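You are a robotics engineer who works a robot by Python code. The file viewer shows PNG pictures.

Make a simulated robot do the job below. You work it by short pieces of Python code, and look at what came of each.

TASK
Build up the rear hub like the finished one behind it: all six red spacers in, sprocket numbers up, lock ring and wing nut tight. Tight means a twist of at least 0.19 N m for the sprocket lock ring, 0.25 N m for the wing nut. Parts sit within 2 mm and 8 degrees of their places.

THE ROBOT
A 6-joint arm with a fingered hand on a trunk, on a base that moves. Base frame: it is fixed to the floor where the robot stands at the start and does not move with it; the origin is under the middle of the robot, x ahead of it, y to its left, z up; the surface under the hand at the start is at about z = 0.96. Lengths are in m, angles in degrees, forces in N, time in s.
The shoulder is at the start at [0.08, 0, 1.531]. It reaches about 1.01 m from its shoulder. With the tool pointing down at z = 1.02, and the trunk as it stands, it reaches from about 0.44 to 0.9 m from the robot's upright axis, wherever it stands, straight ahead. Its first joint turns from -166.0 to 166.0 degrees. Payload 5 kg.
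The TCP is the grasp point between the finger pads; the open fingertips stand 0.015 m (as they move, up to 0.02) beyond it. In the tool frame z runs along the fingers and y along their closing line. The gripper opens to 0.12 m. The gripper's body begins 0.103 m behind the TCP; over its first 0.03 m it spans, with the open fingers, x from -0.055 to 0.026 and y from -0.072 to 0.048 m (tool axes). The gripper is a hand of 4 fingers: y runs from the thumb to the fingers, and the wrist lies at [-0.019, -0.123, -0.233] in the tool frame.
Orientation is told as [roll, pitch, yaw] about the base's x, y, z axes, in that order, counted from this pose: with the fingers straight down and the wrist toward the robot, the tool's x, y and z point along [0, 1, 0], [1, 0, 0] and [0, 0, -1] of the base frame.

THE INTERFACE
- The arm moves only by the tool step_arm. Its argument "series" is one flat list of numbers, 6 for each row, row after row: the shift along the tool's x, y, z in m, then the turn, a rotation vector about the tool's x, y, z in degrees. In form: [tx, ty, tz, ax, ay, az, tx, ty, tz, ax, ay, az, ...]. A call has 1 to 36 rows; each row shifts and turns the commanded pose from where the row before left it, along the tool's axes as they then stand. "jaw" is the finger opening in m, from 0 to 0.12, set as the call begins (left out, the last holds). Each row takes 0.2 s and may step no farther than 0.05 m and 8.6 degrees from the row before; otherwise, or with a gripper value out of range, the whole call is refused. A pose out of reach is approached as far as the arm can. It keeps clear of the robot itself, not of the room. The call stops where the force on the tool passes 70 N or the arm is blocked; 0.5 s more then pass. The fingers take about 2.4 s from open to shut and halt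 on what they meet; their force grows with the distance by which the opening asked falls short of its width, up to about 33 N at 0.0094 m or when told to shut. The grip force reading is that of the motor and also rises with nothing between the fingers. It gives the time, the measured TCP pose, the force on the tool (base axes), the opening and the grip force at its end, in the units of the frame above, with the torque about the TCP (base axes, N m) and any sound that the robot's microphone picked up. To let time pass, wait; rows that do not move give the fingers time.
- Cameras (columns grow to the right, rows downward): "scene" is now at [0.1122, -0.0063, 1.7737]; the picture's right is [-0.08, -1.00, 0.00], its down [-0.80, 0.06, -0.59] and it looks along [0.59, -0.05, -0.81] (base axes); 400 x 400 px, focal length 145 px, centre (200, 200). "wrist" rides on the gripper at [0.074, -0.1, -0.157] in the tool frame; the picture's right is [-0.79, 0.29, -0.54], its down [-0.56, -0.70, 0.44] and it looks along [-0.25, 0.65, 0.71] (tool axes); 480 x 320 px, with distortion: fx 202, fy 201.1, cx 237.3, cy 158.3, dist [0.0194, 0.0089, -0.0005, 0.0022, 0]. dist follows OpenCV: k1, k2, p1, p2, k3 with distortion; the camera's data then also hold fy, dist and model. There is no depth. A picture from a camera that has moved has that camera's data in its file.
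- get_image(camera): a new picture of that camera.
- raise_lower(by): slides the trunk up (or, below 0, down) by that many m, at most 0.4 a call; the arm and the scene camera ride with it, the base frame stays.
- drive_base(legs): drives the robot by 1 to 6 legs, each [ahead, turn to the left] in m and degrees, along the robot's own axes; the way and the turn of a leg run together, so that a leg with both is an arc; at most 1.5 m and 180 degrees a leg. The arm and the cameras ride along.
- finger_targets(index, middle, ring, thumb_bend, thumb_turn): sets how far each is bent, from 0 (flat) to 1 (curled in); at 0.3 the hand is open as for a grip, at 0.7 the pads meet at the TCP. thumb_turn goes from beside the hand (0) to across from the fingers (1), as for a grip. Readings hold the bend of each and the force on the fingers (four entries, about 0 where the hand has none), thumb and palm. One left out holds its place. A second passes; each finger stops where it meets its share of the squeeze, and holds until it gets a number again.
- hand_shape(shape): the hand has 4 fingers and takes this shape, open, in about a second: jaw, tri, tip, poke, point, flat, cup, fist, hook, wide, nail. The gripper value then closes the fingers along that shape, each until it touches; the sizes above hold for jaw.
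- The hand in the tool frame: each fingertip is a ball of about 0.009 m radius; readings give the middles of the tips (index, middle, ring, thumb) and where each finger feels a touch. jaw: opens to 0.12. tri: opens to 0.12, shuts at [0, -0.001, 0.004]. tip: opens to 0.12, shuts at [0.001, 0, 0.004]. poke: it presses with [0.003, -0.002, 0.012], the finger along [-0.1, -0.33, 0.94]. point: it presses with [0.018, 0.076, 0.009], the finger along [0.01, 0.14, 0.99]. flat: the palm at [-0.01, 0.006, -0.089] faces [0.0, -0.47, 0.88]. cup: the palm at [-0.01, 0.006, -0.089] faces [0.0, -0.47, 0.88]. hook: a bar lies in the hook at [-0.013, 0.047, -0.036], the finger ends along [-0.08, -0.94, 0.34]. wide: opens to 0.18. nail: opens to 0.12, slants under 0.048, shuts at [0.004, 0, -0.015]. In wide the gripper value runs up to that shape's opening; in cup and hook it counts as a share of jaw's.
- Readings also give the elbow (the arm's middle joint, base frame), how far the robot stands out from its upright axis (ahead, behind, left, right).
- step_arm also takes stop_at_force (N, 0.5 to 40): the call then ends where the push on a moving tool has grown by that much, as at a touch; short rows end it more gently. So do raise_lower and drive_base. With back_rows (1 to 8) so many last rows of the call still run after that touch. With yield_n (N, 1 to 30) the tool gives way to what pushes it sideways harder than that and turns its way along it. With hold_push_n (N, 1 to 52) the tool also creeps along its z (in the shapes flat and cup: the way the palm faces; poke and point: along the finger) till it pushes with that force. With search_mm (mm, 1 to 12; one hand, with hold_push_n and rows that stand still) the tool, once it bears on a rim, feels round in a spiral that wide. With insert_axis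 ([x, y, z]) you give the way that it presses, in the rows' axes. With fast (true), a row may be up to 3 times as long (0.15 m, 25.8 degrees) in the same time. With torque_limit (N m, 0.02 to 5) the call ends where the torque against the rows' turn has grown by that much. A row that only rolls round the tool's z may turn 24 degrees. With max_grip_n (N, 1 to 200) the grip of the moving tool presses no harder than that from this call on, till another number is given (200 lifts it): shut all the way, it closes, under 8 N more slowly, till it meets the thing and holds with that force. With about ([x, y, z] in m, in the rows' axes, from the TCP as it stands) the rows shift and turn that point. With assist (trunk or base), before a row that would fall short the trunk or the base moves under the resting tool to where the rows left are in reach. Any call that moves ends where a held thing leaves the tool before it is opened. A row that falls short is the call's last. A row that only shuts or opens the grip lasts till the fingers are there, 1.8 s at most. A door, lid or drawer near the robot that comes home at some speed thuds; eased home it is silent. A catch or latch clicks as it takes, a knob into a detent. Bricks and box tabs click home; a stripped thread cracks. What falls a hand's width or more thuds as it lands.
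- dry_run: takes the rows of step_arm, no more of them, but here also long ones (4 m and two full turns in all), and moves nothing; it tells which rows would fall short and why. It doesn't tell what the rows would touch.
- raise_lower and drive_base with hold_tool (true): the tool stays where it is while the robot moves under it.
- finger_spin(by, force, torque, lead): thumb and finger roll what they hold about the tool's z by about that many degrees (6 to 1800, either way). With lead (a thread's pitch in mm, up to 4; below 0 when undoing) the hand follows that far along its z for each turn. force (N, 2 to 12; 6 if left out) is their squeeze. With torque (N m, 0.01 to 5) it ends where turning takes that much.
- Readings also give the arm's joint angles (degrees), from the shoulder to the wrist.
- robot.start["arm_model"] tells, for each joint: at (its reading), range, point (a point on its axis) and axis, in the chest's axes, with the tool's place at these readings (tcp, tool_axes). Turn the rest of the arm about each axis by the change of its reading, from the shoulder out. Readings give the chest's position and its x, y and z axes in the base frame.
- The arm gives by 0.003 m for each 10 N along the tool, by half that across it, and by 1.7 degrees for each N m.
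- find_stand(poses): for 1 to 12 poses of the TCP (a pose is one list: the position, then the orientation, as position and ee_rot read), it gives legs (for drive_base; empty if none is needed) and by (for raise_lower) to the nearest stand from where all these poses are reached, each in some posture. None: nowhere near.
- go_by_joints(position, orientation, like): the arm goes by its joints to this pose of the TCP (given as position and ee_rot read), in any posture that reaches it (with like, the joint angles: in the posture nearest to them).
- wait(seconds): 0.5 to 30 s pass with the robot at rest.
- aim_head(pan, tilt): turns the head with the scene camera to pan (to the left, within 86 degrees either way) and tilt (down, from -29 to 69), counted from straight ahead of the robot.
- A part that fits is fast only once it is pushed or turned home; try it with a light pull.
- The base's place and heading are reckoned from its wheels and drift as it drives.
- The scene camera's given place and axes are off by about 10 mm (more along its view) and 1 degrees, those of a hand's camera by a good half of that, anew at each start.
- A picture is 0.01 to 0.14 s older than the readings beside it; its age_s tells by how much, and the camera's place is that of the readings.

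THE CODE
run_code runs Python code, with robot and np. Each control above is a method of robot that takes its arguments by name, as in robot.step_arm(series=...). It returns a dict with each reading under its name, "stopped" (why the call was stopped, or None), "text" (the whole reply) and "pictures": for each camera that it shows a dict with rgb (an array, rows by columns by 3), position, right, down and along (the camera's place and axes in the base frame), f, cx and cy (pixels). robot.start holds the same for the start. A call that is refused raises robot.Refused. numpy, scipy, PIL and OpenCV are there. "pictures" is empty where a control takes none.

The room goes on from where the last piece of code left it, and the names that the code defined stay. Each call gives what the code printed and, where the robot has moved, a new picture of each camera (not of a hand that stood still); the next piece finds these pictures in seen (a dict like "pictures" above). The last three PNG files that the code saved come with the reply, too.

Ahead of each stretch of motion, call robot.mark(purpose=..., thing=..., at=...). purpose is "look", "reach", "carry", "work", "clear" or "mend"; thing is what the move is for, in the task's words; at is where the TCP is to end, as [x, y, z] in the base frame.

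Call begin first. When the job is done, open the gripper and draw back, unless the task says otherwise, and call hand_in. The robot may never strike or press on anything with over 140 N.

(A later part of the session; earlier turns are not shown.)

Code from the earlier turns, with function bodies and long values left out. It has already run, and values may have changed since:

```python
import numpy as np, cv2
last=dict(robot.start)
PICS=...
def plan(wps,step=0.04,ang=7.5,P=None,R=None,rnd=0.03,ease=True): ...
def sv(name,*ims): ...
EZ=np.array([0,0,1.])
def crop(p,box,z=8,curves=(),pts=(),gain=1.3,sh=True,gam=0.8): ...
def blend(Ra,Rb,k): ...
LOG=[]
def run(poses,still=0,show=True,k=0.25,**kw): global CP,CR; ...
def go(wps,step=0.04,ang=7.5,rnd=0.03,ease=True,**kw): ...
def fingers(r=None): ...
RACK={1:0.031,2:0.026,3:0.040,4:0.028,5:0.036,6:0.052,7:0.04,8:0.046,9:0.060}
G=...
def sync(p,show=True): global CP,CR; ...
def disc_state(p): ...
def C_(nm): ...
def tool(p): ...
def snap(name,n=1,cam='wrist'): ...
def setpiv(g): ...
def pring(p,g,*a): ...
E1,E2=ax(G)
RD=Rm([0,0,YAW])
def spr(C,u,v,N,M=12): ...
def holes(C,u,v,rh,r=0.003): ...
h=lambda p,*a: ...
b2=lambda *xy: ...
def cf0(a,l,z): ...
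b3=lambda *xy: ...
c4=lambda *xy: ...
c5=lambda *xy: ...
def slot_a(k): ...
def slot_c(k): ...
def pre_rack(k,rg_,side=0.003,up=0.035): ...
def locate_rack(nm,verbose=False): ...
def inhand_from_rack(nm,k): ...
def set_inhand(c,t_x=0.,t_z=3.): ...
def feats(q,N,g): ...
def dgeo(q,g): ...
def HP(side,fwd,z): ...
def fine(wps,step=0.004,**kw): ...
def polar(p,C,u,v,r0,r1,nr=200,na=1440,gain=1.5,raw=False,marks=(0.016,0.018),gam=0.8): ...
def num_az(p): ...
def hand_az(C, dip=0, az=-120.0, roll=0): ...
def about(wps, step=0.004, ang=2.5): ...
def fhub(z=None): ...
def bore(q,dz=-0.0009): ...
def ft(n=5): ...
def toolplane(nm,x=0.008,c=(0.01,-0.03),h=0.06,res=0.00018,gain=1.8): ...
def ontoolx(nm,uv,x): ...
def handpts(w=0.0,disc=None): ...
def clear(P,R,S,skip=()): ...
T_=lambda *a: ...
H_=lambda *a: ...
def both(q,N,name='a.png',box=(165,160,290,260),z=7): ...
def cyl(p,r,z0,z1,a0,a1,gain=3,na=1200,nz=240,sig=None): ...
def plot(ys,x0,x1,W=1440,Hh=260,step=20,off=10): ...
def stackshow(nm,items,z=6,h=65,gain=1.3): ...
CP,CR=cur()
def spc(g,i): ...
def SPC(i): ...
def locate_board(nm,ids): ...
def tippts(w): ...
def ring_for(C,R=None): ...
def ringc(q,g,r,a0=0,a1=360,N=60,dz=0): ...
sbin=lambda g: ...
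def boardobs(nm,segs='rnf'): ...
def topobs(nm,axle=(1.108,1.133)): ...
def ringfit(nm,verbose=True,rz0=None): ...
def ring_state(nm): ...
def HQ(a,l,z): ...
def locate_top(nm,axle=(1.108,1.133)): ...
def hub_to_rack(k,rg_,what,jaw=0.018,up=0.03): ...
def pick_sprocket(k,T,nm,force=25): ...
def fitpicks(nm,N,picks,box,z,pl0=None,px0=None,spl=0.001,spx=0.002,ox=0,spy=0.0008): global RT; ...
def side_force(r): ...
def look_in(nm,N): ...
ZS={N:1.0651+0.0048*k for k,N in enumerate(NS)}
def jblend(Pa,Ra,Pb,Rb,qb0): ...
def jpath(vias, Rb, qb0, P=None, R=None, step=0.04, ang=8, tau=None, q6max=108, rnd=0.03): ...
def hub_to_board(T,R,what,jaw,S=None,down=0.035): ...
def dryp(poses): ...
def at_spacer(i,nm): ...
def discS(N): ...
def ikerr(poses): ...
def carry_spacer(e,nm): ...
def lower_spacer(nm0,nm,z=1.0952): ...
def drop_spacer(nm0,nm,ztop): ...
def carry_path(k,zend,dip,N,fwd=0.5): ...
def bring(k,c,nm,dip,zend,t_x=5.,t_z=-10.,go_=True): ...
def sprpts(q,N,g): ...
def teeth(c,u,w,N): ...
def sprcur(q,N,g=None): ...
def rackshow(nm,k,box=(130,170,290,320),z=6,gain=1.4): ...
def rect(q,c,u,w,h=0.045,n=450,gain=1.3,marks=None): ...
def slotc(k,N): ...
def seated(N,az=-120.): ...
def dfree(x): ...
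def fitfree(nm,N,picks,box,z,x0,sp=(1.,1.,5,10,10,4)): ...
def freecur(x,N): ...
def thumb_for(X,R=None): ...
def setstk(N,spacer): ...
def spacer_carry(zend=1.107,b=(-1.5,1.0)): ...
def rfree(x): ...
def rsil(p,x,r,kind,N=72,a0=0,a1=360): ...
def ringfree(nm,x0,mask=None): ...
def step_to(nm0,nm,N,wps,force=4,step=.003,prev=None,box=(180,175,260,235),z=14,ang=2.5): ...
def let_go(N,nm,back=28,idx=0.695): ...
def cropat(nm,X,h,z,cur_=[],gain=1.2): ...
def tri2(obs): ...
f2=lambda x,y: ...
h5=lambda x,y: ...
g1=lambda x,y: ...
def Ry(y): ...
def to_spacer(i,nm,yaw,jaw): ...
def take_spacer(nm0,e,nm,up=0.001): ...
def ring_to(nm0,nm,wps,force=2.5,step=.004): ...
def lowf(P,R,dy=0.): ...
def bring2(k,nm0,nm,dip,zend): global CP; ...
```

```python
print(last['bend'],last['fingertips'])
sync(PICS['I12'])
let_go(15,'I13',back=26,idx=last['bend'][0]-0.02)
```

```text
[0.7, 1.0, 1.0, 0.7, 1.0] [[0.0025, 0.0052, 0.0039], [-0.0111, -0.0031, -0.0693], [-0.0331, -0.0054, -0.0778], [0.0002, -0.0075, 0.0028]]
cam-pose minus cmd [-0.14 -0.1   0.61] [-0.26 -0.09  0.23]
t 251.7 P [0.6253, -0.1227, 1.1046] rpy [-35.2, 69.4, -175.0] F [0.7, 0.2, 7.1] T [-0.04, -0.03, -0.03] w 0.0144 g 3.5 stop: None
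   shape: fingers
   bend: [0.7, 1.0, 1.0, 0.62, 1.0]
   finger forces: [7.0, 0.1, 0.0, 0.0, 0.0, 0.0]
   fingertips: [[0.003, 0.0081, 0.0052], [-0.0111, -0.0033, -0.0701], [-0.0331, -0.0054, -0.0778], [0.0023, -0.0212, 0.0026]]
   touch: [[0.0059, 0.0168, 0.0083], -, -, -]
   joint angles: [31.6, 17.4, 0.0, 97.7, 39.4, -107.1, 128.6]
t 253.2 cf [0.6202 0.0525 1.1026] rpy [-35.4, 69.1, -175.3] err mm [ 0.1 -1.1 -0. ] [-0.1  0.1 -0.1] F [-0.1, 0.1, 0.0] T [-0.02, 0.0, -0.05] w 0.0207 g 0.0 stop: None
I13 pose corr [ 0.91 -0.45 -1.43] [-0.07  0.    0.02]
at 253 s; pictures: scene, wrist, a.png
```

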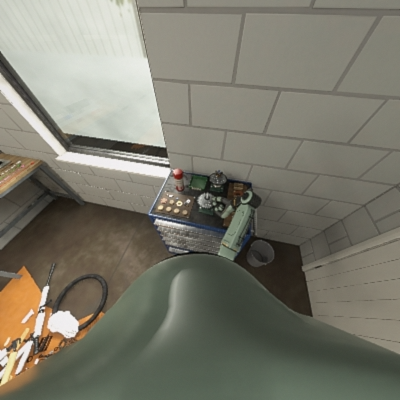

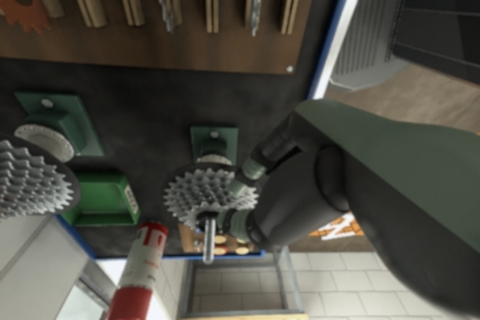

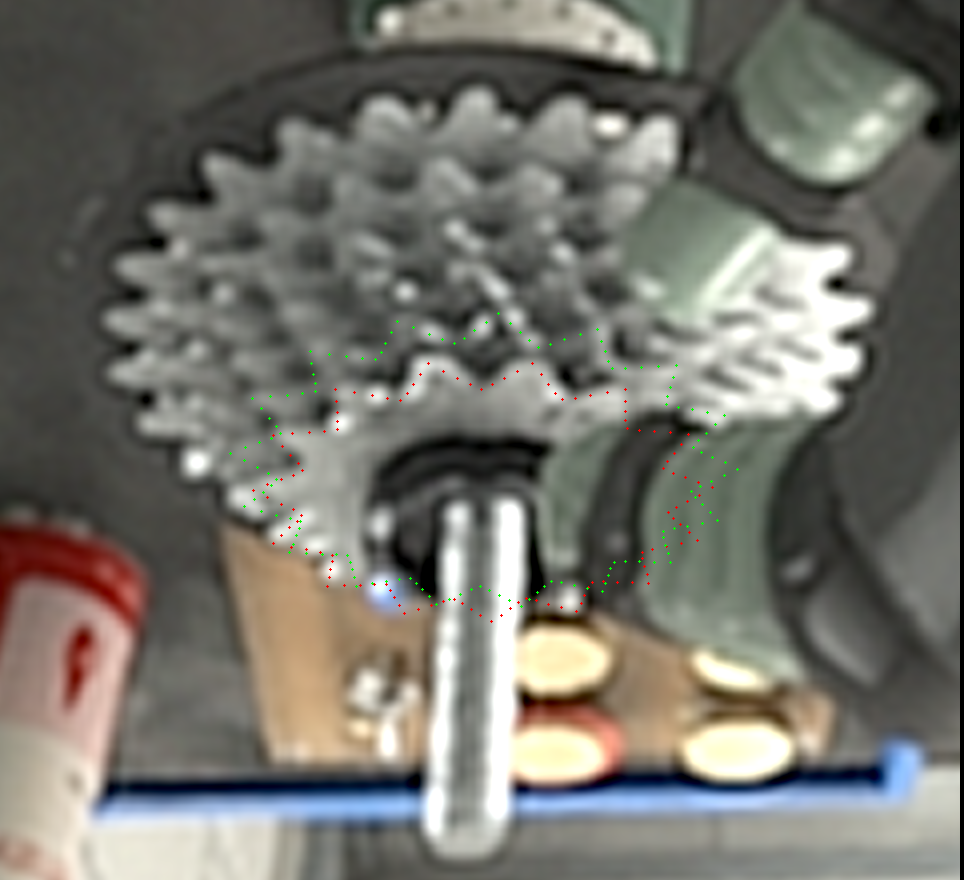

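```python
setstk(15,False)
def to_spacer(i,nm,yaw,jaw,dz=0.0075):
    R_=Ry(yaw);T=SPC(i)+EZ*dz-R_[:,1]*0.0015
    poses=hub_to_board(T,R_,'red spacer',jaw)
    if ikerr(poses)[0]>0.5 or not dryp(poses): print('NOT RUN');return
    r=run(poses[:-4],jaw=jaw)
    if np.linalg.norm(LOG[-1][0])>0.006: print('fell short');return
    snap(nm+'a',4);locate_board(nm+'a',list(range(6)));sync(PICS[nm+'a'])
    r=go([(T+EZ*0.022,R_),(T,R_)],step=0.012,rnd=0.004,stop_at_force=4);fingers()
    return at_spacer(i,nm)
sync(PICS['I13'])
e=to_spacer(5,'J1',-50,0.055)
```

```text
cam-pose minus cmd [ 0.58  0.17 -0.51] [-0.06 -0.01 -0.1 ]
rows 17 near: {'stack': (0.006, 0)} ik err 0.0 q end [-27.  48.   0.  38. -37. -90.  96.] max dq [ 6.  8.  0. 17.  7.  8.  4.]
every row is in reach
t 257.3 cf [0.64   0.4104 1.0214] rpy [-0.2, 0.3, -67.5] err mm [-3.1 -0.4  0.9] [0.2 0.3 0.3] F [-0.4, -0.9, 0.2] T [0.01, -0.01, 0.02] w 0.0538 g 0.2 stop: None
J1a pose corr [-0.52  0.47 -0.6 ] [ 0.04  0.01 -0.04]
cam-pose minus cmd [-3.24  0.57 -0.15] [ 0.26  0.33 -0.02]
t 259.1 cf [0.6459 0.411  0.9876] rpy [0.3, 0.1, -67.6] err mm [ 2.7 -1.6  2.1] [ 0.2 -0.2  0.2] F [-0.3, 0.0, -1.2] T [-0.05, 0.03, 0.03] w 0.0538 g 0.0 stop: None
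   bend: [0.51, 0.93, 0.95, 0.54, 1.0]
   finger forces: [0.1, 0.1, 0.0, 0.0, 0.0, 0.0]
   fingertips: [[-0.0004, 0.0358, 0.0037], [-0.011, -0.0037, -0.0561], [-0.0322, -0.0086, -0.0649], [-0.0003, -0.0374, 0.0026]]
   joint angles: [-26.8, 51.7, 0.0, 25.1, -37.2, -81.8, 101.6]
J1 pose corr [ 0.5   0.15 -1.41] [ 0.03 -0.04  0.07]
ring in tool [-2.3  1.3  8.6]
at 259 s; pictures: scene, wrist, a.png
```

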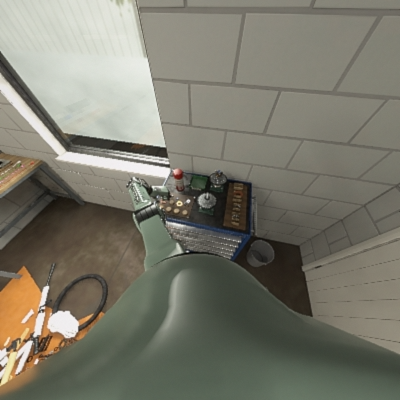

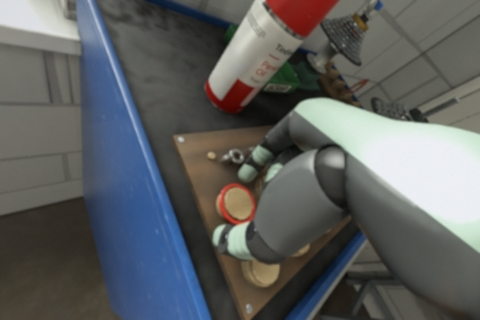

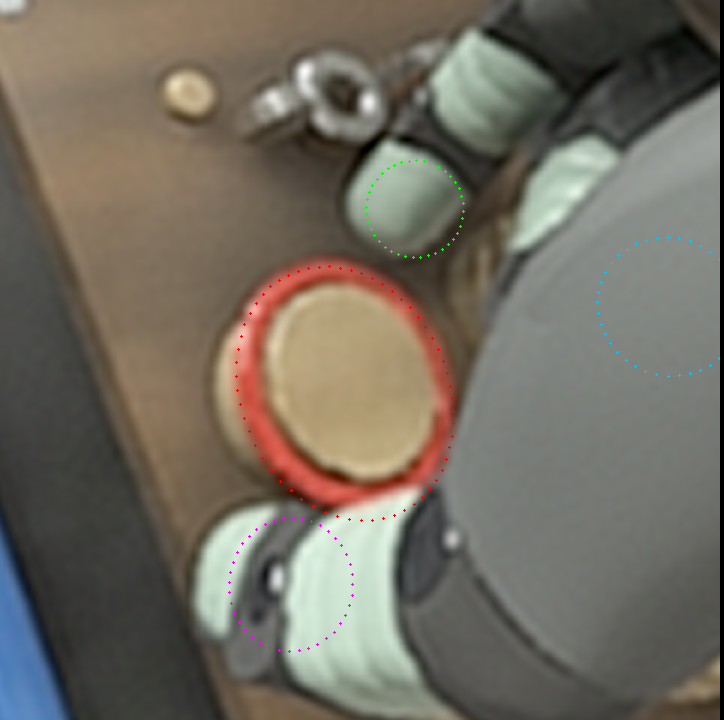

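```python
sync(PICS['J1'])
r=go([(CP+CR@np.array([-0.0018,0,0.0026]),CR)],step=0.004,stop_at_force=3,k=0);fingers()
e=at_spacer(5,'J2')
```

```text
cam-pose minus cmd [1.51 1.02 0.54] [ 0.23 -0.16  0.09]
t 259.7 cf [0.6435 0.4099 0.9839] rpy [0.3, 0.1, -67.6] err mm [-0.4 -2.  -0.1] [-0.1 -0.   0.1] F [-0.7, 0.5, 0.3] T [0.0, -0.03, 0.01] w 0.0538 g 0.1 stop: None
   bend: [0.51, 0.93, 0.95, 0.54, 1.0]
   finger forces: [0.0, 0.1, 0.0, 0.1, 0.0, 0.0]
   fingertips: [[-0.0004, 0.0358, 0.0037], [-0.011, -0.0037, -0.0561], [-0.0322, -0.0086, -0.0649], [-0.0003, -0.0374, 0.0026]]
   joint angles: [-26.8, 51.1, 0.0, 25.8, -37.2, -81.9, 101.6]
J2 pose corr [ 0.7   0.19 -1.13] [ 0.05 -0.05  0.09]
ring in tool [0.3 1.1 4.8]
at 260 s; pictures: scene, wrist, a.png
```

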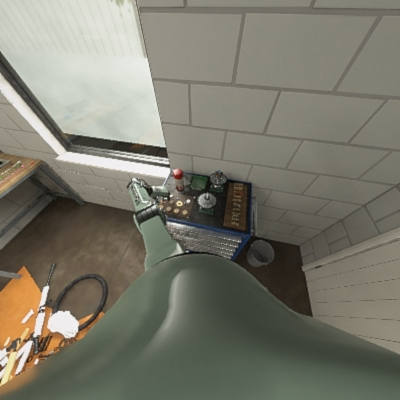

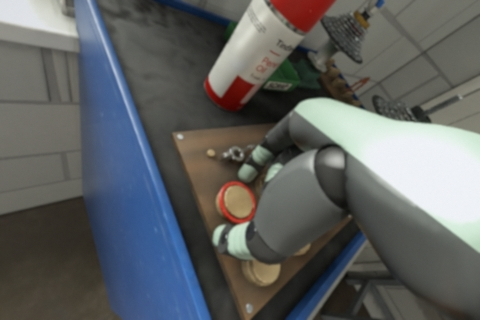

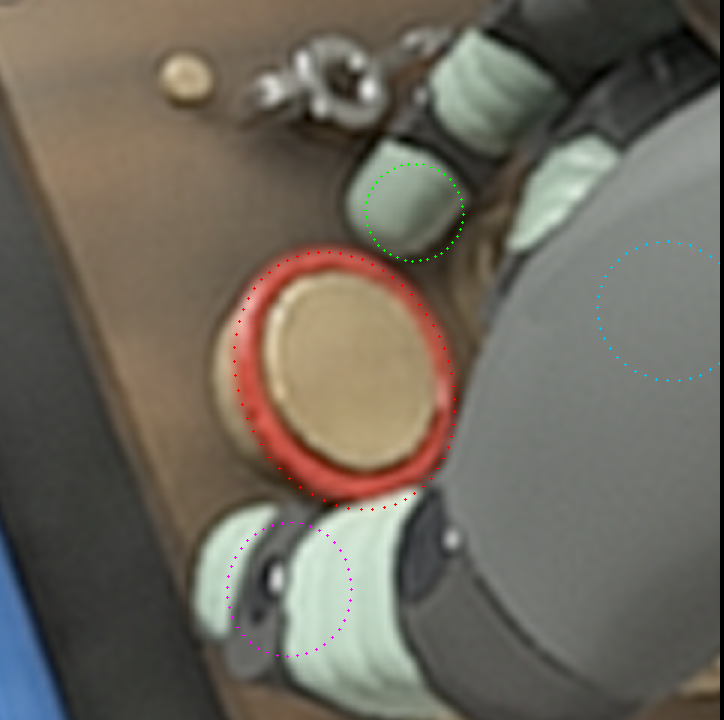

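```python
def spacer_carry(zend=1.108,b=(-0.3,0.5)):
    poses=plan([(CP+EZ*0.016,CR)],0.008,P=CP,R=CR,ease=False)
    P1,_=ring_for(HQ(b[0],b[1],1.158));a=poses[-1][0];d=(P1-a)*[1,1,0];d/=np.linalg.norm(d)
    poses+=plan([(a+EZ*0.09+d*0.02,blend(CR,RD,0.2)),(P1-d*0.07+EZ*0.004,blend(CR,RD,0.85)),(P1,RD)],0.035,8,P=a,R=CR,rnd=0.025)
    n=len(poses)
    poses+=plan([ring_for(HQ(b[0],b[1],zend))],0.017,P=P1,R=RD)
    return poses,n
take_spacer('J2',e,'J3',up=0.0007)
```

```text
cam-pose minus cmd [-0.64 -0.42 -1.14] [-0.03 -0.01  0.09]
t 261.8 cf [0.6449 0.4108 0.9856] rpy [0.3, 0.1, -67.6] err mm [ 1.8 -1.1  2.1] [-0. -0. -0.] F [-0.2, 1.0, -0.1] T [0.03, 0.01, -0.03] w 0.0368 g 10.1 stop: None
   bend: [0.57, 1.0, 1.0, 0.59, 1.0]
   finger forces: [8.2, 0.0, 0.1, 0.0, 8.4, 0.1]
   fingertips: [[0.001, 0.0275, 0.0054], [-0.0107, -0.0041, -0.068], [-0.0329, -0.0072, -0.0761], [-0.0001, -0.0273, 0.0032]]
   touch: [[-0.0005, 0.0218, 0.0052], -, -, [-0.0017, -0.0197, 0.005]]
   joint angles: [-26.7, 51.5, 0.0, 25.3, -37.2, -81.8, 101.6]
rows 20 near: {'hub': (0.005, 19), 'stack': (0.005, 19)} ik err 0.0 q end [ 10.  17.   0. 109.  -5. -89.   6.] max dq [ 5.  4.  0. 12.  5.  4.  8.]
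t 266.3 cf [0.6489 0.1047 1.1141] rpy [-0.3, 0.0, -18.2] err mm [0.5 0.8 0.6] [-0.3  0.1 -0.4] F [-0.2, 0.6, 0.3] T [-0.03, -0.01, -0.03] w 0.0377 g 9.8 stop: None
   bend: [0.57, 1.0, 1.0, 0.58, 1.0]
   finger forces: [8.3, 0.0, 0.0, 0.0, 8.2, 0.1]
   fingertips: [[0.001, 0.0275, 0.0054], [-0.0108, -0.0024, -0.0691], [-0.0333, -0.005, -0.0785], [0.0013, -0.027, 0.0031]]
   touch: [[-0.0012, 0.0219, 0.0053], -, -, [0.0005, -0.02, 0.0047]]
   joint angles: [10.0, 17.0, 0.0, 109.0, -5.2, -89.4, 6.4]
J3 pose corr [-0.97 -0.05  0.02] [ 0.03 -0.08  0.06]
cost 11.7 rx=-0.0007(0.0003) ry=0.0015(0.0006) drz=0.0002(0.0007) t_rx=-1.0871(1.4142) t_ry=3.0466(0.8242)
[('J3', 0.09, 0.25), ('J3', -0.11, 0.12), ('J3', -0.31, 0.18), ('J3', 0.29, 0.18), ('J3', -0.48, 0.39), ('J3', 0.57, 0.36)]
ring off axis (along,lateral) mm [-1.86 -0.59] z 1.109
{'rx': -0.0007, 'ry': 0.0015, 'rz': 0.0058, 't_rx': -1.0871, 't_ry': 3.0466}
at 266 s; pictures: scene, wrist, a.png
```

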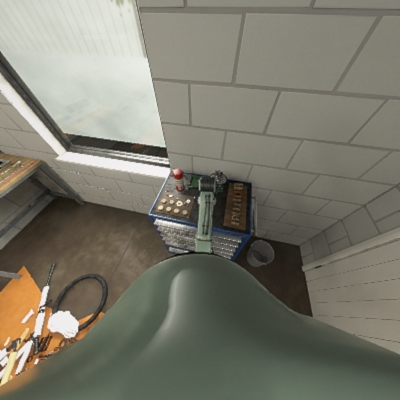

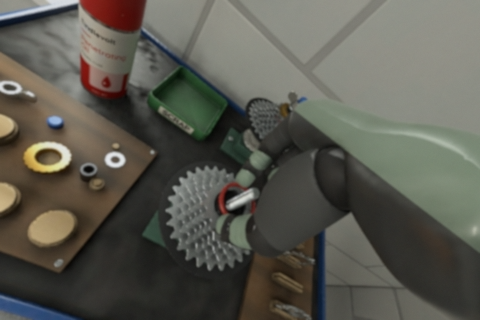

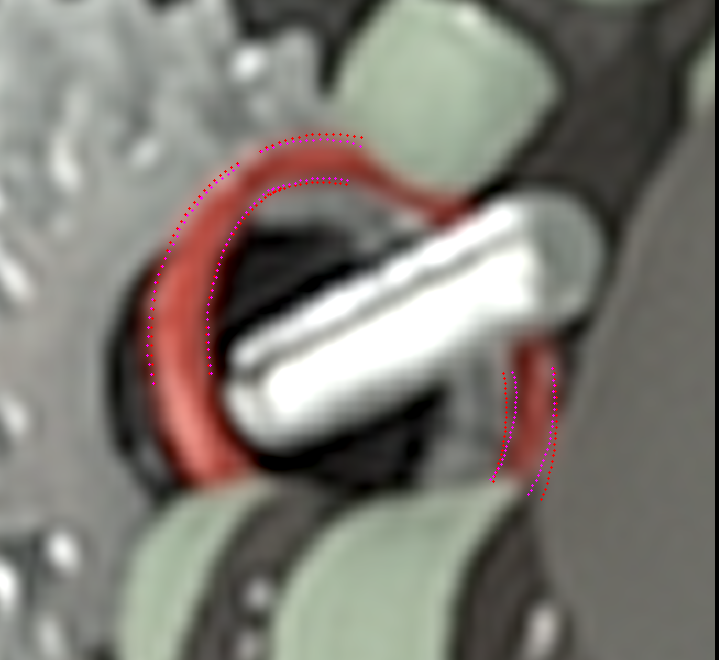

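```python
e=ring_to('J3','J4',[(-0.3,0.3,1.1005)],step=.004)
```

```text
cam-pose minus cmd [-1.28 -0.19  1.12] [-0.2   0.16 -0.25]
t 267.4 cf [0.6498 0.103  1.1073] rpy [-0.2, -0.3, -17.7] err mm [ 0.3 -1.4  1. ] [-0.3 -0.2  0.1] F [-1.2, -0.3, 0.6] T [0.02, 0.0, 0.01] w 0.0377 g 9.8 stop: None
   bend: [0.57, 1.0, 1.0, 0.58, 1.0]
   finger forces: [8.1, 0.0, 0.1, 0.1, 8.6, 0.0]
   fingertips: [[0.001, 0.0275, 0.0054], [-0.0108, -0.0024, -0.0691], [-0.0333, -0.005, -0.0785], [0.0013, -0.027, 0.0031]]
   touch: [[-0.0003, 0.0227, 0.0052], -, -, [-0.0002, -0.0203, 0.005]]
   joint angles: [10.2, 16.4, 0.0, 108.3, -4.6, -87.6, 6.0]
J4 pose corr [-0.14 -0.17 -0.26] [-0.01 -0.02  0.06]
cost 11.4 rx=-0.0009(0.0003) ry=0.0016(0.0006) drz=0.0002(0.0007) t_rx=-0.8928(1.4021) t_ry=3.4891(0.8432)
[('J4', -0.0, 0.15), ('J4', 0.05, 0.12), ('J4', -0.31, 0.14), ('J4', 0.29, 0.2), ('J4', -0.49, 0.23), ('J4', 0.61, 0.32)]
ring off axis (along,lateral) mm [ 0.06 -1.05] z 1.1013
{'rx': -0.0009, 'ry': 0.0016, 'rz': 0.006, 't_rx': -0.8928, 't_ry': 3.4891}
at 267 s; pictures: scene, wrist, a.png
```

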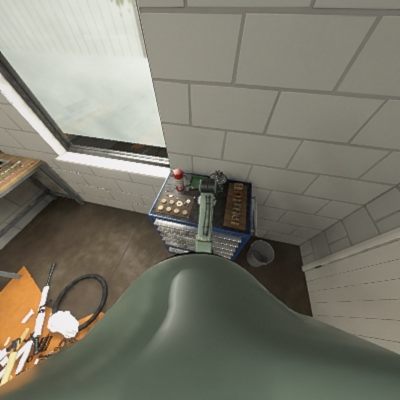

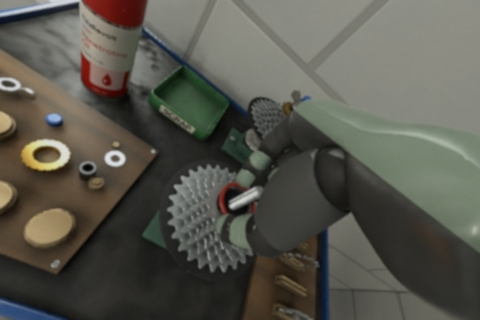

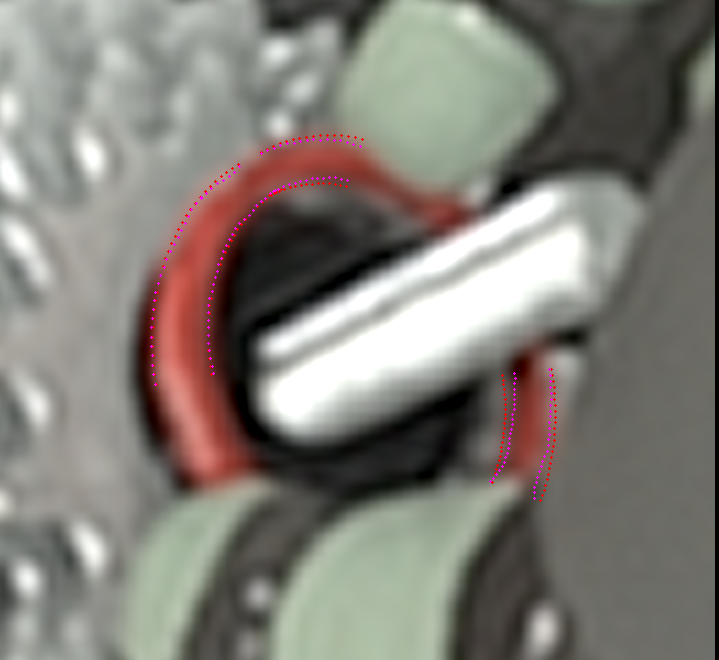

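```python
e=ring_to('J4','J5',[(0.0,-0.5,1.0970)],step=.002,force=3.5)
```

```text
cam-pose minus cmd [-0.19 -0.84  0.82] [-0.22 -0.25  0.17]
t 268.6 cf [0.65   0.1028 1.1063] rpy [0.4, -0.2, -17.6] err mm [ 0.4 -1.1  3.3] [ 0.3 -0.3  0.2] F [-1.1, 0.5, -0.1] T [0.02, 0.0, 0.02] w 0.0368 g 10.0 stop: stopped in row 3: the force on the tool changed by as much as was asked; the commanded pose now lies on the row's line, as far along as the tool got
   bend: [0.57, 1.0, 1.0, 0.58, 1.0]
   finger forces: [8.0, 0.0, 0.0, 0.0, 8.2, 0.0]
   fingertips: [[0.0006, 0.0266, 0.0052], [-0.0108, -0.0024, -0.0691], [-0.0333, -0.005, -0.0785], [0.0007, -0.0278, 0.0034]]
   touch: [[-0.0001, 0.0221, 0.0055], -, -, [-0.0007, -0.0212, 0.0046]]
   joint angles: [10.5, 16.4, 0.0, 108.2, -4.1, -87.5, 6.1]
J5 pose corr [-1.31 -0.51  0.16] [0.   0.03 0.07]
cost 10.7 rx=-0.0009(0.0003) ry=0.0010(0.0006) drz=0.0002(0.0007) t_rx=-0.9111(1.3964) t_ry=3.3360(0.8320)
[('J5', -0.0, 0.11), ('J5', 0.1, 0.13), ('J5', -0.2, 0.15), ('J5', 0.25, 0.28), ('J5', -0.29, 0.33), ('J5', 0.66, 0.32)]
ring off axis (along,lateral) mm [-0.77 -0.94] z 1.1006
{'rx': -0.0009, 'ry': 0.001, 'rz': 0.0062, 't_rx': -0.9111, 't_ry': 3.336}
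at 269 s; pictures: scene, wrist, a.png
```

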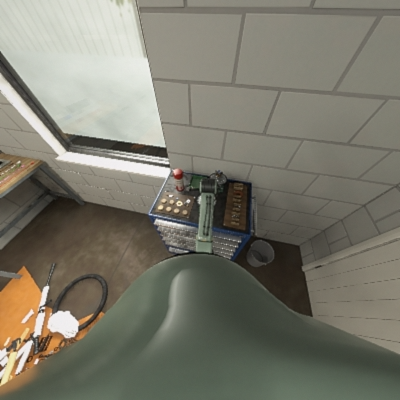

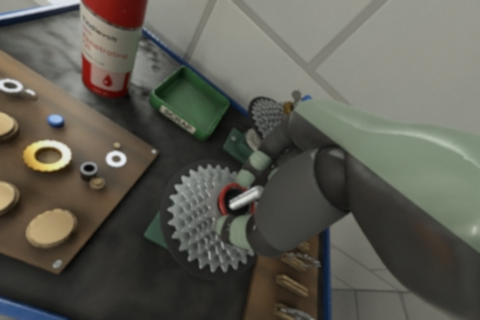

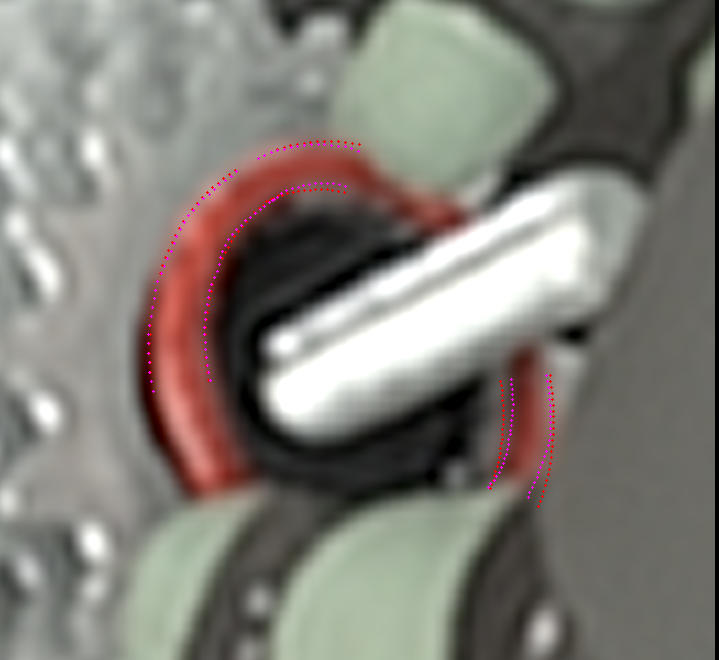

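```python
e=ring_to('J5','J6',[(0.2,-0.4,1.1000),(0.2,-0.4,1.0985)],step=.002,force=7)
```

```text
cam-pose minus cmd [-0.75  0.76  0.53] [-0.11  0.05 -0.09]
t 269.2 cf [0.651  0.1027 1.1069] rpy [0.2, 0.3, -17.7] err mm [ 0.5 -1.3  2.2] [0.3 0.2 0.1] F [-0.9, 0.4, 4.7] T [0.02, -0.02, -0.01] w 0.0366 g 10.2 stop: None
   bend: [0.58, 1.0, 1.0, 0.58, 1.0]
   finger forces: [9.6, 0.0, 0.0, 0.1, 10.2, 0.1]
   fingertips: [[0.0006, 0.0266, 0.0052], [-0.0108, -0.0024, -0.0691], [-0.0333, -0.005, -0.0785], [0.0015, -0.0274, 0.0045]]
   touch: [[-0.0004, 0.0228, 0.0072], -, -, [0.0002, -0.0224, 0.0061]]
   joint angles: [10.4, 16.8, 0.0, 107.7, -4.2, -87.9, 6.1]
J6 pose corr [-0.72 -0.04  0.76] [ 0.02 -0.03  0.04]
cost 11.1 rx=-0.0011(0.0003) ry=0.0008(0.0006) drz=0.0002(0.0007) t_rx=-0.7775(1.3680) t_ry=4.4267(0.8357)
[('J6', -0.0, 0.1), ('J6', -0.0, 0.1), ('J6', -0.2, 0.17), ('J6', 0.2, 0.22), ('J6', -0.6, 0.25), ('J6', 0.6, 0.27)]
ring off axis (along,lateral) mm [-0.36 -0.93] z 1.0999
{'rx': -0.0011, 'ry': 0.0008, 'rz': 0.0064, 't_rx': -0.7775, 't_ry': 4.4267}
at 269 s; pictures: scene, wrist, a.png
```

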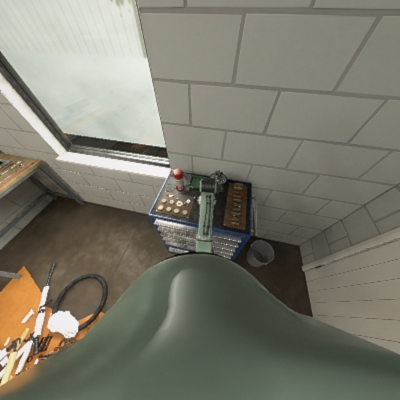

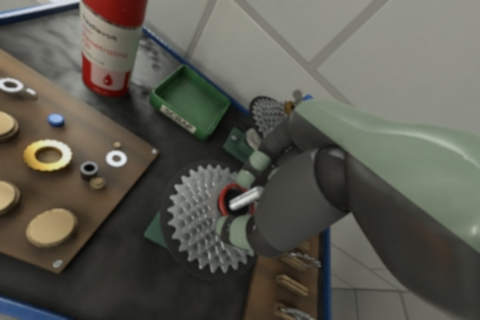

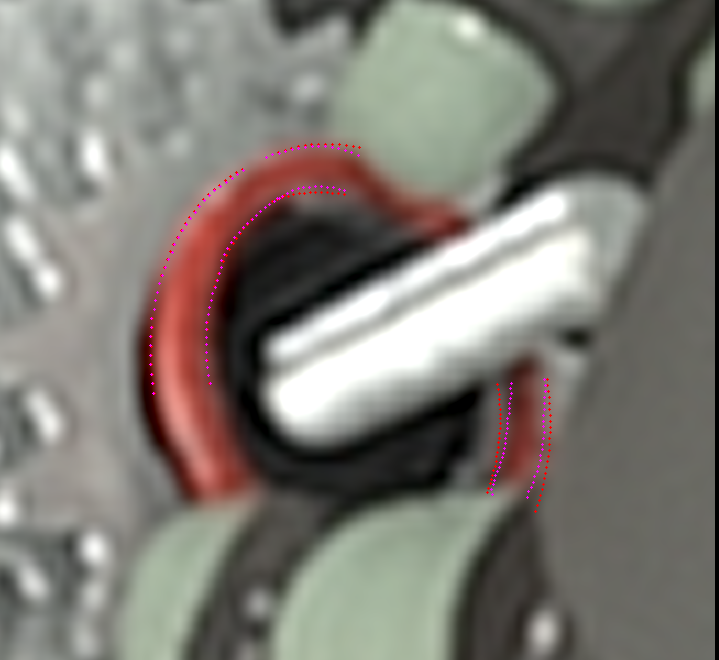

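```python
drop_spacer('J6','J7',ZS[15]+0.003);fingers()
```

```text
cam-pose minus cmd [-0.56 -0.    1.04] [0.2  0.08 0.15]
t 270.5 P [0.6519, -0.1012, 1.1054] rpy [0.2, 0.4, -17.7] F [0.0, 0.4, -0.3] T [-0.04, 0.04, 0.03] w 0.058 g 0.1 stop: None
J7 pose corr [-1.78 -1.33 -0.26] [-0.02  0.04  0.07]
   shape: fingers
   bend: [0.52, 1.0, 1.0, 0.52, 1.0]
   finger forces: [0.1, 0.0, 0.0, 0.0, 0.0, 0.0]
   fingertips: [[0.0026, 0.0352, 0.0047], [-0.0108, -0.0024, -0.0691], [-0.0333, -0.005, -0.0785], [-0.0014, -0.0369, 0.0045]]
   joint angles: [10.4, 16.7, 0.0, 107.5, -4.2, -87.7, 6.1]
at 270 s; pictures: scene, wrist, a.png
```

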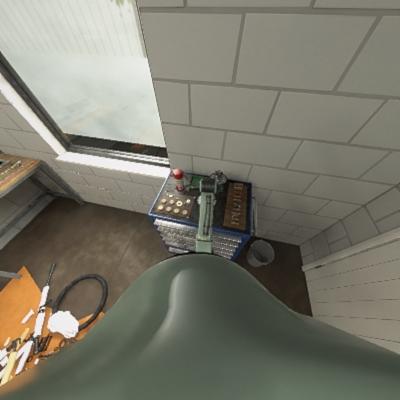

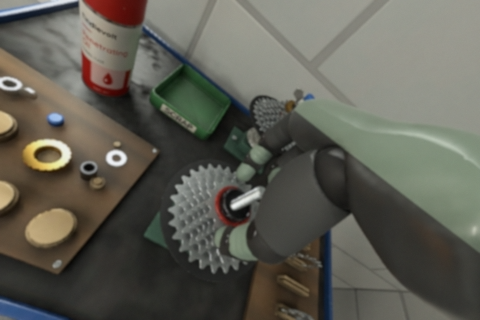

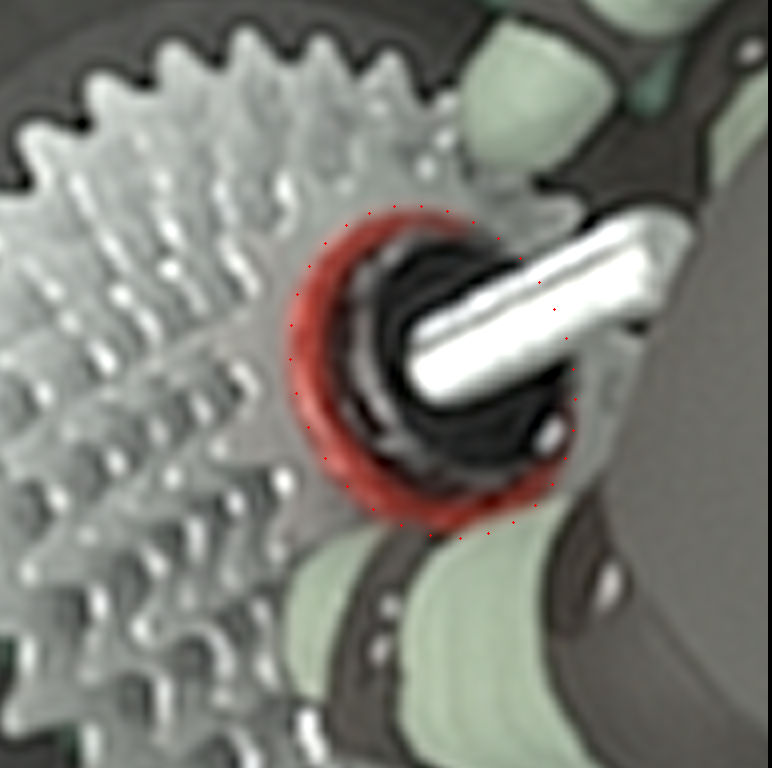

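```python
setstk(15,True)
sync(PICS['J7'])
T=hub_to_rack(4,0.025,'13 tooth sprocket')
snap('J8',8);locate_rack('J8');sv('a.png',rackshow('J8',4,box=(160,170,280,280),z=8));print(RACK)
P,R=tool(PICS['J8']);print((R.T@(slot_c(4)-P)*1000).round(1))
```

```text
cam-pose minus cmd [ 0.58  0.   -1.77] [-0.02  0.07 -0.05]
t 271.5 cf [0.6504 0.1049 1.158 ] rpy [0.2, 0.3, -17.7] err mm [0.5 1.2 0. ] [ 0.  0. -0.] F [0.9, 1.1, 0.3] T [-0.03, -0.01, -0.01] w 0.0597 g 0.1 stop: None
rows 8 near: {'hub': (0.021, 0), 's4': (0.019, 7)} ik err 0.0 q end [ 34.  21.   0.  92.  10. -77. -15.] max dq [5. 1. 0. 5. 3. 5. 4.]
t 273.5 cf [ 0.6875 -0.0957  1.0546] rpy [-0.3, 0.0, -17.9] err mm [-0.3  1.5  0.2] [-0.3  0.1 -0.1] F [1.2, 0.0, -0.4] T [0.01, 0.01, -0.01] w 0.0171 g 0.1 stop: None
   bend: [0.64, 0.93, 0.95, 0.64, 1.0]
   finger forces: [0.0, 0.0, 0.0, 0.0, 0.1, 0.0]
   fingertips: [[0.0028, 0.0168, 0.0056], [-0.0127, -0.0044, -0.0556], [-0.0331, -0.0078, -0.0661], [-0.0002, -0.0192, 0.0032]]
   joint angles: [33.6, 20.7, 0.0, 92.4, 9.4, -77.3, -14.9]
J8 pose corr [-0.42  0.28 -1.2 ] [0.01 0.07 0.04]
{2: 0.026, 4: np.float64(0.029533992327263395), 7: 0.04}
[-0.4  1.7 58. ]
at 273 s; pictures: scene, wrist, a.png
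```

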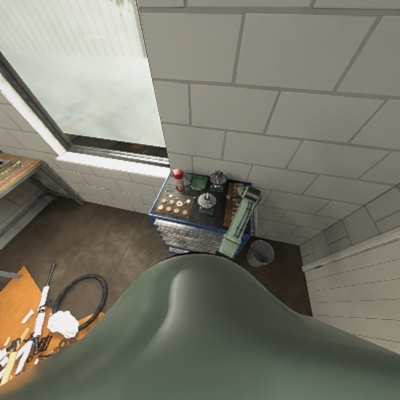

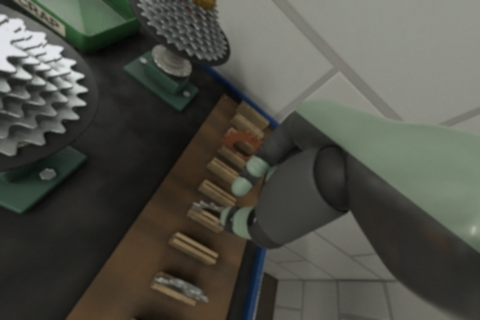

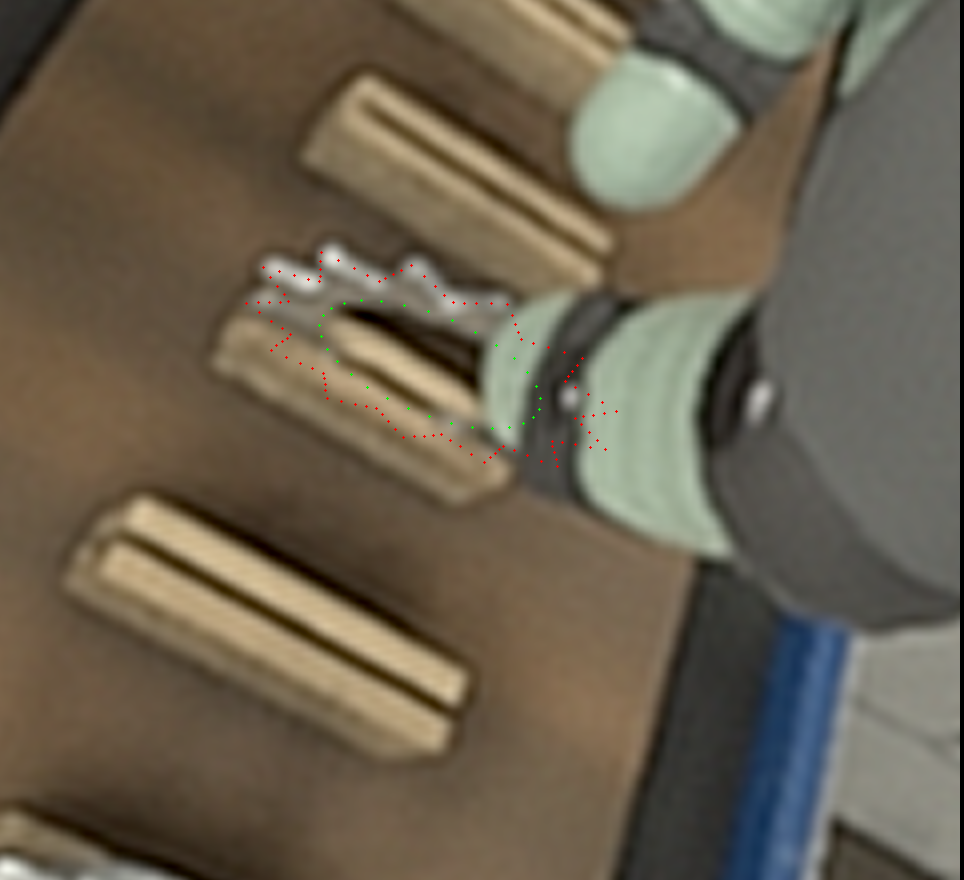

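```python
sync(PICS['J8'])
T1=T-E1*0.002+E2*0.001
r=go([(T1,RD)],step=0.02,stop_at_force=4);fingers()
snap('J9',8);locate_rack('J9');c=inhand_from_rack('J9',4);sv('a.png',rackshow('J9',4,box=(170,160,290,270),z=8))
```

```text
cam-pose minus cmd [-1.15  0.72 -1.02] [-0.14  0.24 -0.16]
t 275.0 cf [ 0.6873 -0.0971  1.0261] rpy [-0.3, 0.0, -17.9] err mm [ 0.7 -1.4  1.7] [-0.3  0.1 -0.1] F [-0.1, 0.0, -0.1] T [-0.02, -0.04, -0.01] w 0.0187 g 0.1 stop: None
   bend: [0.63, 0.93, 0.95, 0.64, 1.0]
   finger forces: [0.0, 0.0, 0.1, 0.0, 0.0, 0.0]
   fingertips: [[0.0017, 0.0178, 0.0051], [-0.011, -0.0036, -0.0557], [-0.0328, -0.0084, -0.0651], [-0.0002, -0.0192, 0.0032]]
   joint angles: [33.7, 19.5, 0.0, 89.2, 9.6, -72.9, -15.7]
J9 pose corr [-1.04 -1.05 -1.52] [-0.    0.09 -0.09]
disc centre in tool mm [ 0.22  2.3  29.44]  by reading [ 0.33  0.96 30.66]
at 275 s; pictures: scene, wrist, a.png
```

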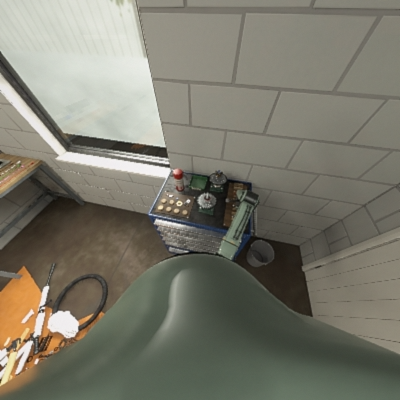

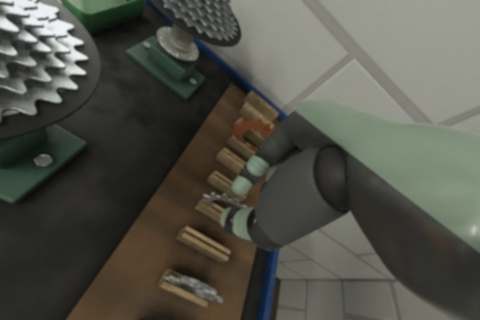

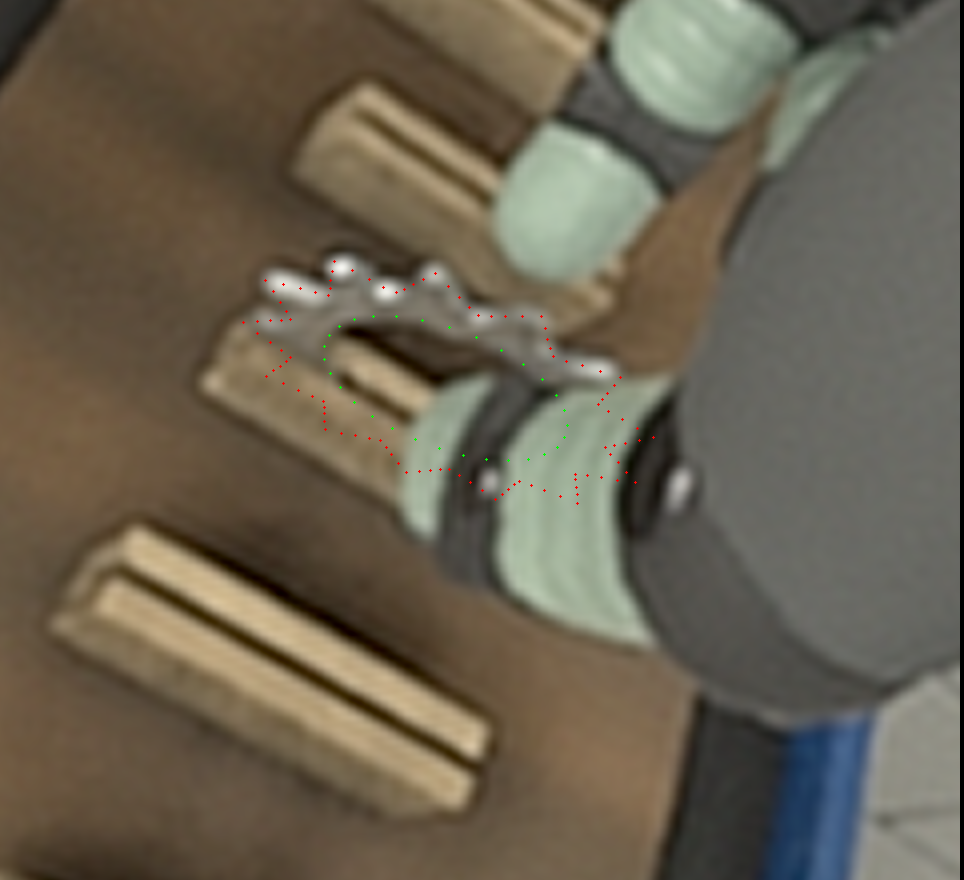

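```python
sync(PICS['J9'])
r=run([(CP+E2*0.0015,CR)],k=0)
r=run([],still=2,jaw=0.0,max_grip_n=22,k=0);fingers()
snap('J10',8);locate_rack('J10');c=inhand_from_rack('J10',4);sv('b.png',rackshow('J10',4,box=(170,160,290,270),z=8))
if last['finger forces'][0]>10 and last['finger forces'][4]>10:
    sync(PICS['J10'])
    robot.mark(purpose='carry',thing='13 tooth sprocket',at=list(hand_az(HP(0,0,1.1),16)[0]))
    r=run(plan([(CP+EZ*0.026,RD)],0.013,P=CP,R=CR,ease=False));fingers()
    set_inhand(c,8.,-13.);G['t_y']=1.5;G['py']=0.0022;G['px']-=0.001;setpiv(G)
    snap('J11',10);locate_rack('J11');q=C_('J11');sv('a.png',crop(q,(180,175,260,235),14,sprcur(q,13),gain=1.4))
```

```text
cam-pose minus cmd [-0.71 -0.54  0.03] [-0.27  0.23 -0.11]
t 275.4 cf [ 0.6863 -0.0949  1.0256] rpy [-0.3, 0.0, -17.9] err mm [0.5 0.5 0.7] [ 0.1 -0.2  0. ] F [-0.3, -0.5, 0.4] T [-0.03, 0.01, -0.01] w 0.0187 g 0.0 stop: None
t 276.9 cf [ 0.6867 -0.0952  1.0254] rpy [-0.3, -0.1, -18.1] err mm [0.8 0.1 0.5] [ 0.  -0.3 -0.2] F [1.0, -0.5, 0.7] T [-0.03, -0.03, -0.06] w 0.0 g 21.9 stop: None
   bend: [0.7, 0.95, 0.98, 0.7, 1.0]
   finger forces: [21.0, 0.0, 0.0, 0.0, 20.0, 0.0]
   fingertips: [[0.0036, 0.0057, 0.0056], [-0.0113, -0.0048, -0.0598], [-0.0336, -0.0076, -0.0695], [0.0005, -0.0085, 0.0031]]
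   touch: [[0.0045, 0.0, 0.0049], -, -, [0.0012, -0.0007, 0.0034]]
   joint angles: [33.5, 19.6, 0.0, 89.1, 9.5, -72.7, -15.5]
J10 pose corr [-0.89 -0.99 -1.36] [-0.01  0.11 -0.03]
disc centre in tool mm [-0.59  2.2  29.81]  by reading [-1.56  1.56 29.98]
cam-pose minus cmd [-0.12 -0.66  0.36] [-0.04 -0.03 -0.15]
t 278.0 cf [ 0.6877 -0.0957  1.0511] rpy [0.2, -0.5, -17.5] err mm [ 1.7 -0.1 -0.1] [ 0.  -0.5  0.3] F [0.5, -0.4, -0.1] T [-0.03, 0.03, 0.0] w 0.0 g 21.8 stop: None
   bend: [0.7, 1.0, 1.0, 0.7, 1.0]
   finger forces: [19.4, 0.1, 0.0, 0.0, 19.3, 0.1]
   fingertips: [[0.0036, 0.0057, 0.0056], [-0.0111, -0.0034, -0.0696], [-0.0328, -0.0047, -0.0778], [-0.0016, -0.0069, 0.002]]
   touch: [[0.0022, 0.0009, 0.0032], -, -, [0.0011, -0.0013, 0.0029]]
   joint angles: [34.0, 20.4, 0.0, 92.1, 10.4, -76.4, -15.5]
J11 pose corr [-2.02  0.11 -0.03] [-0.06  0.04  0.06]
at 278 s; pictures: scene, wrist, b.png, a.png
```

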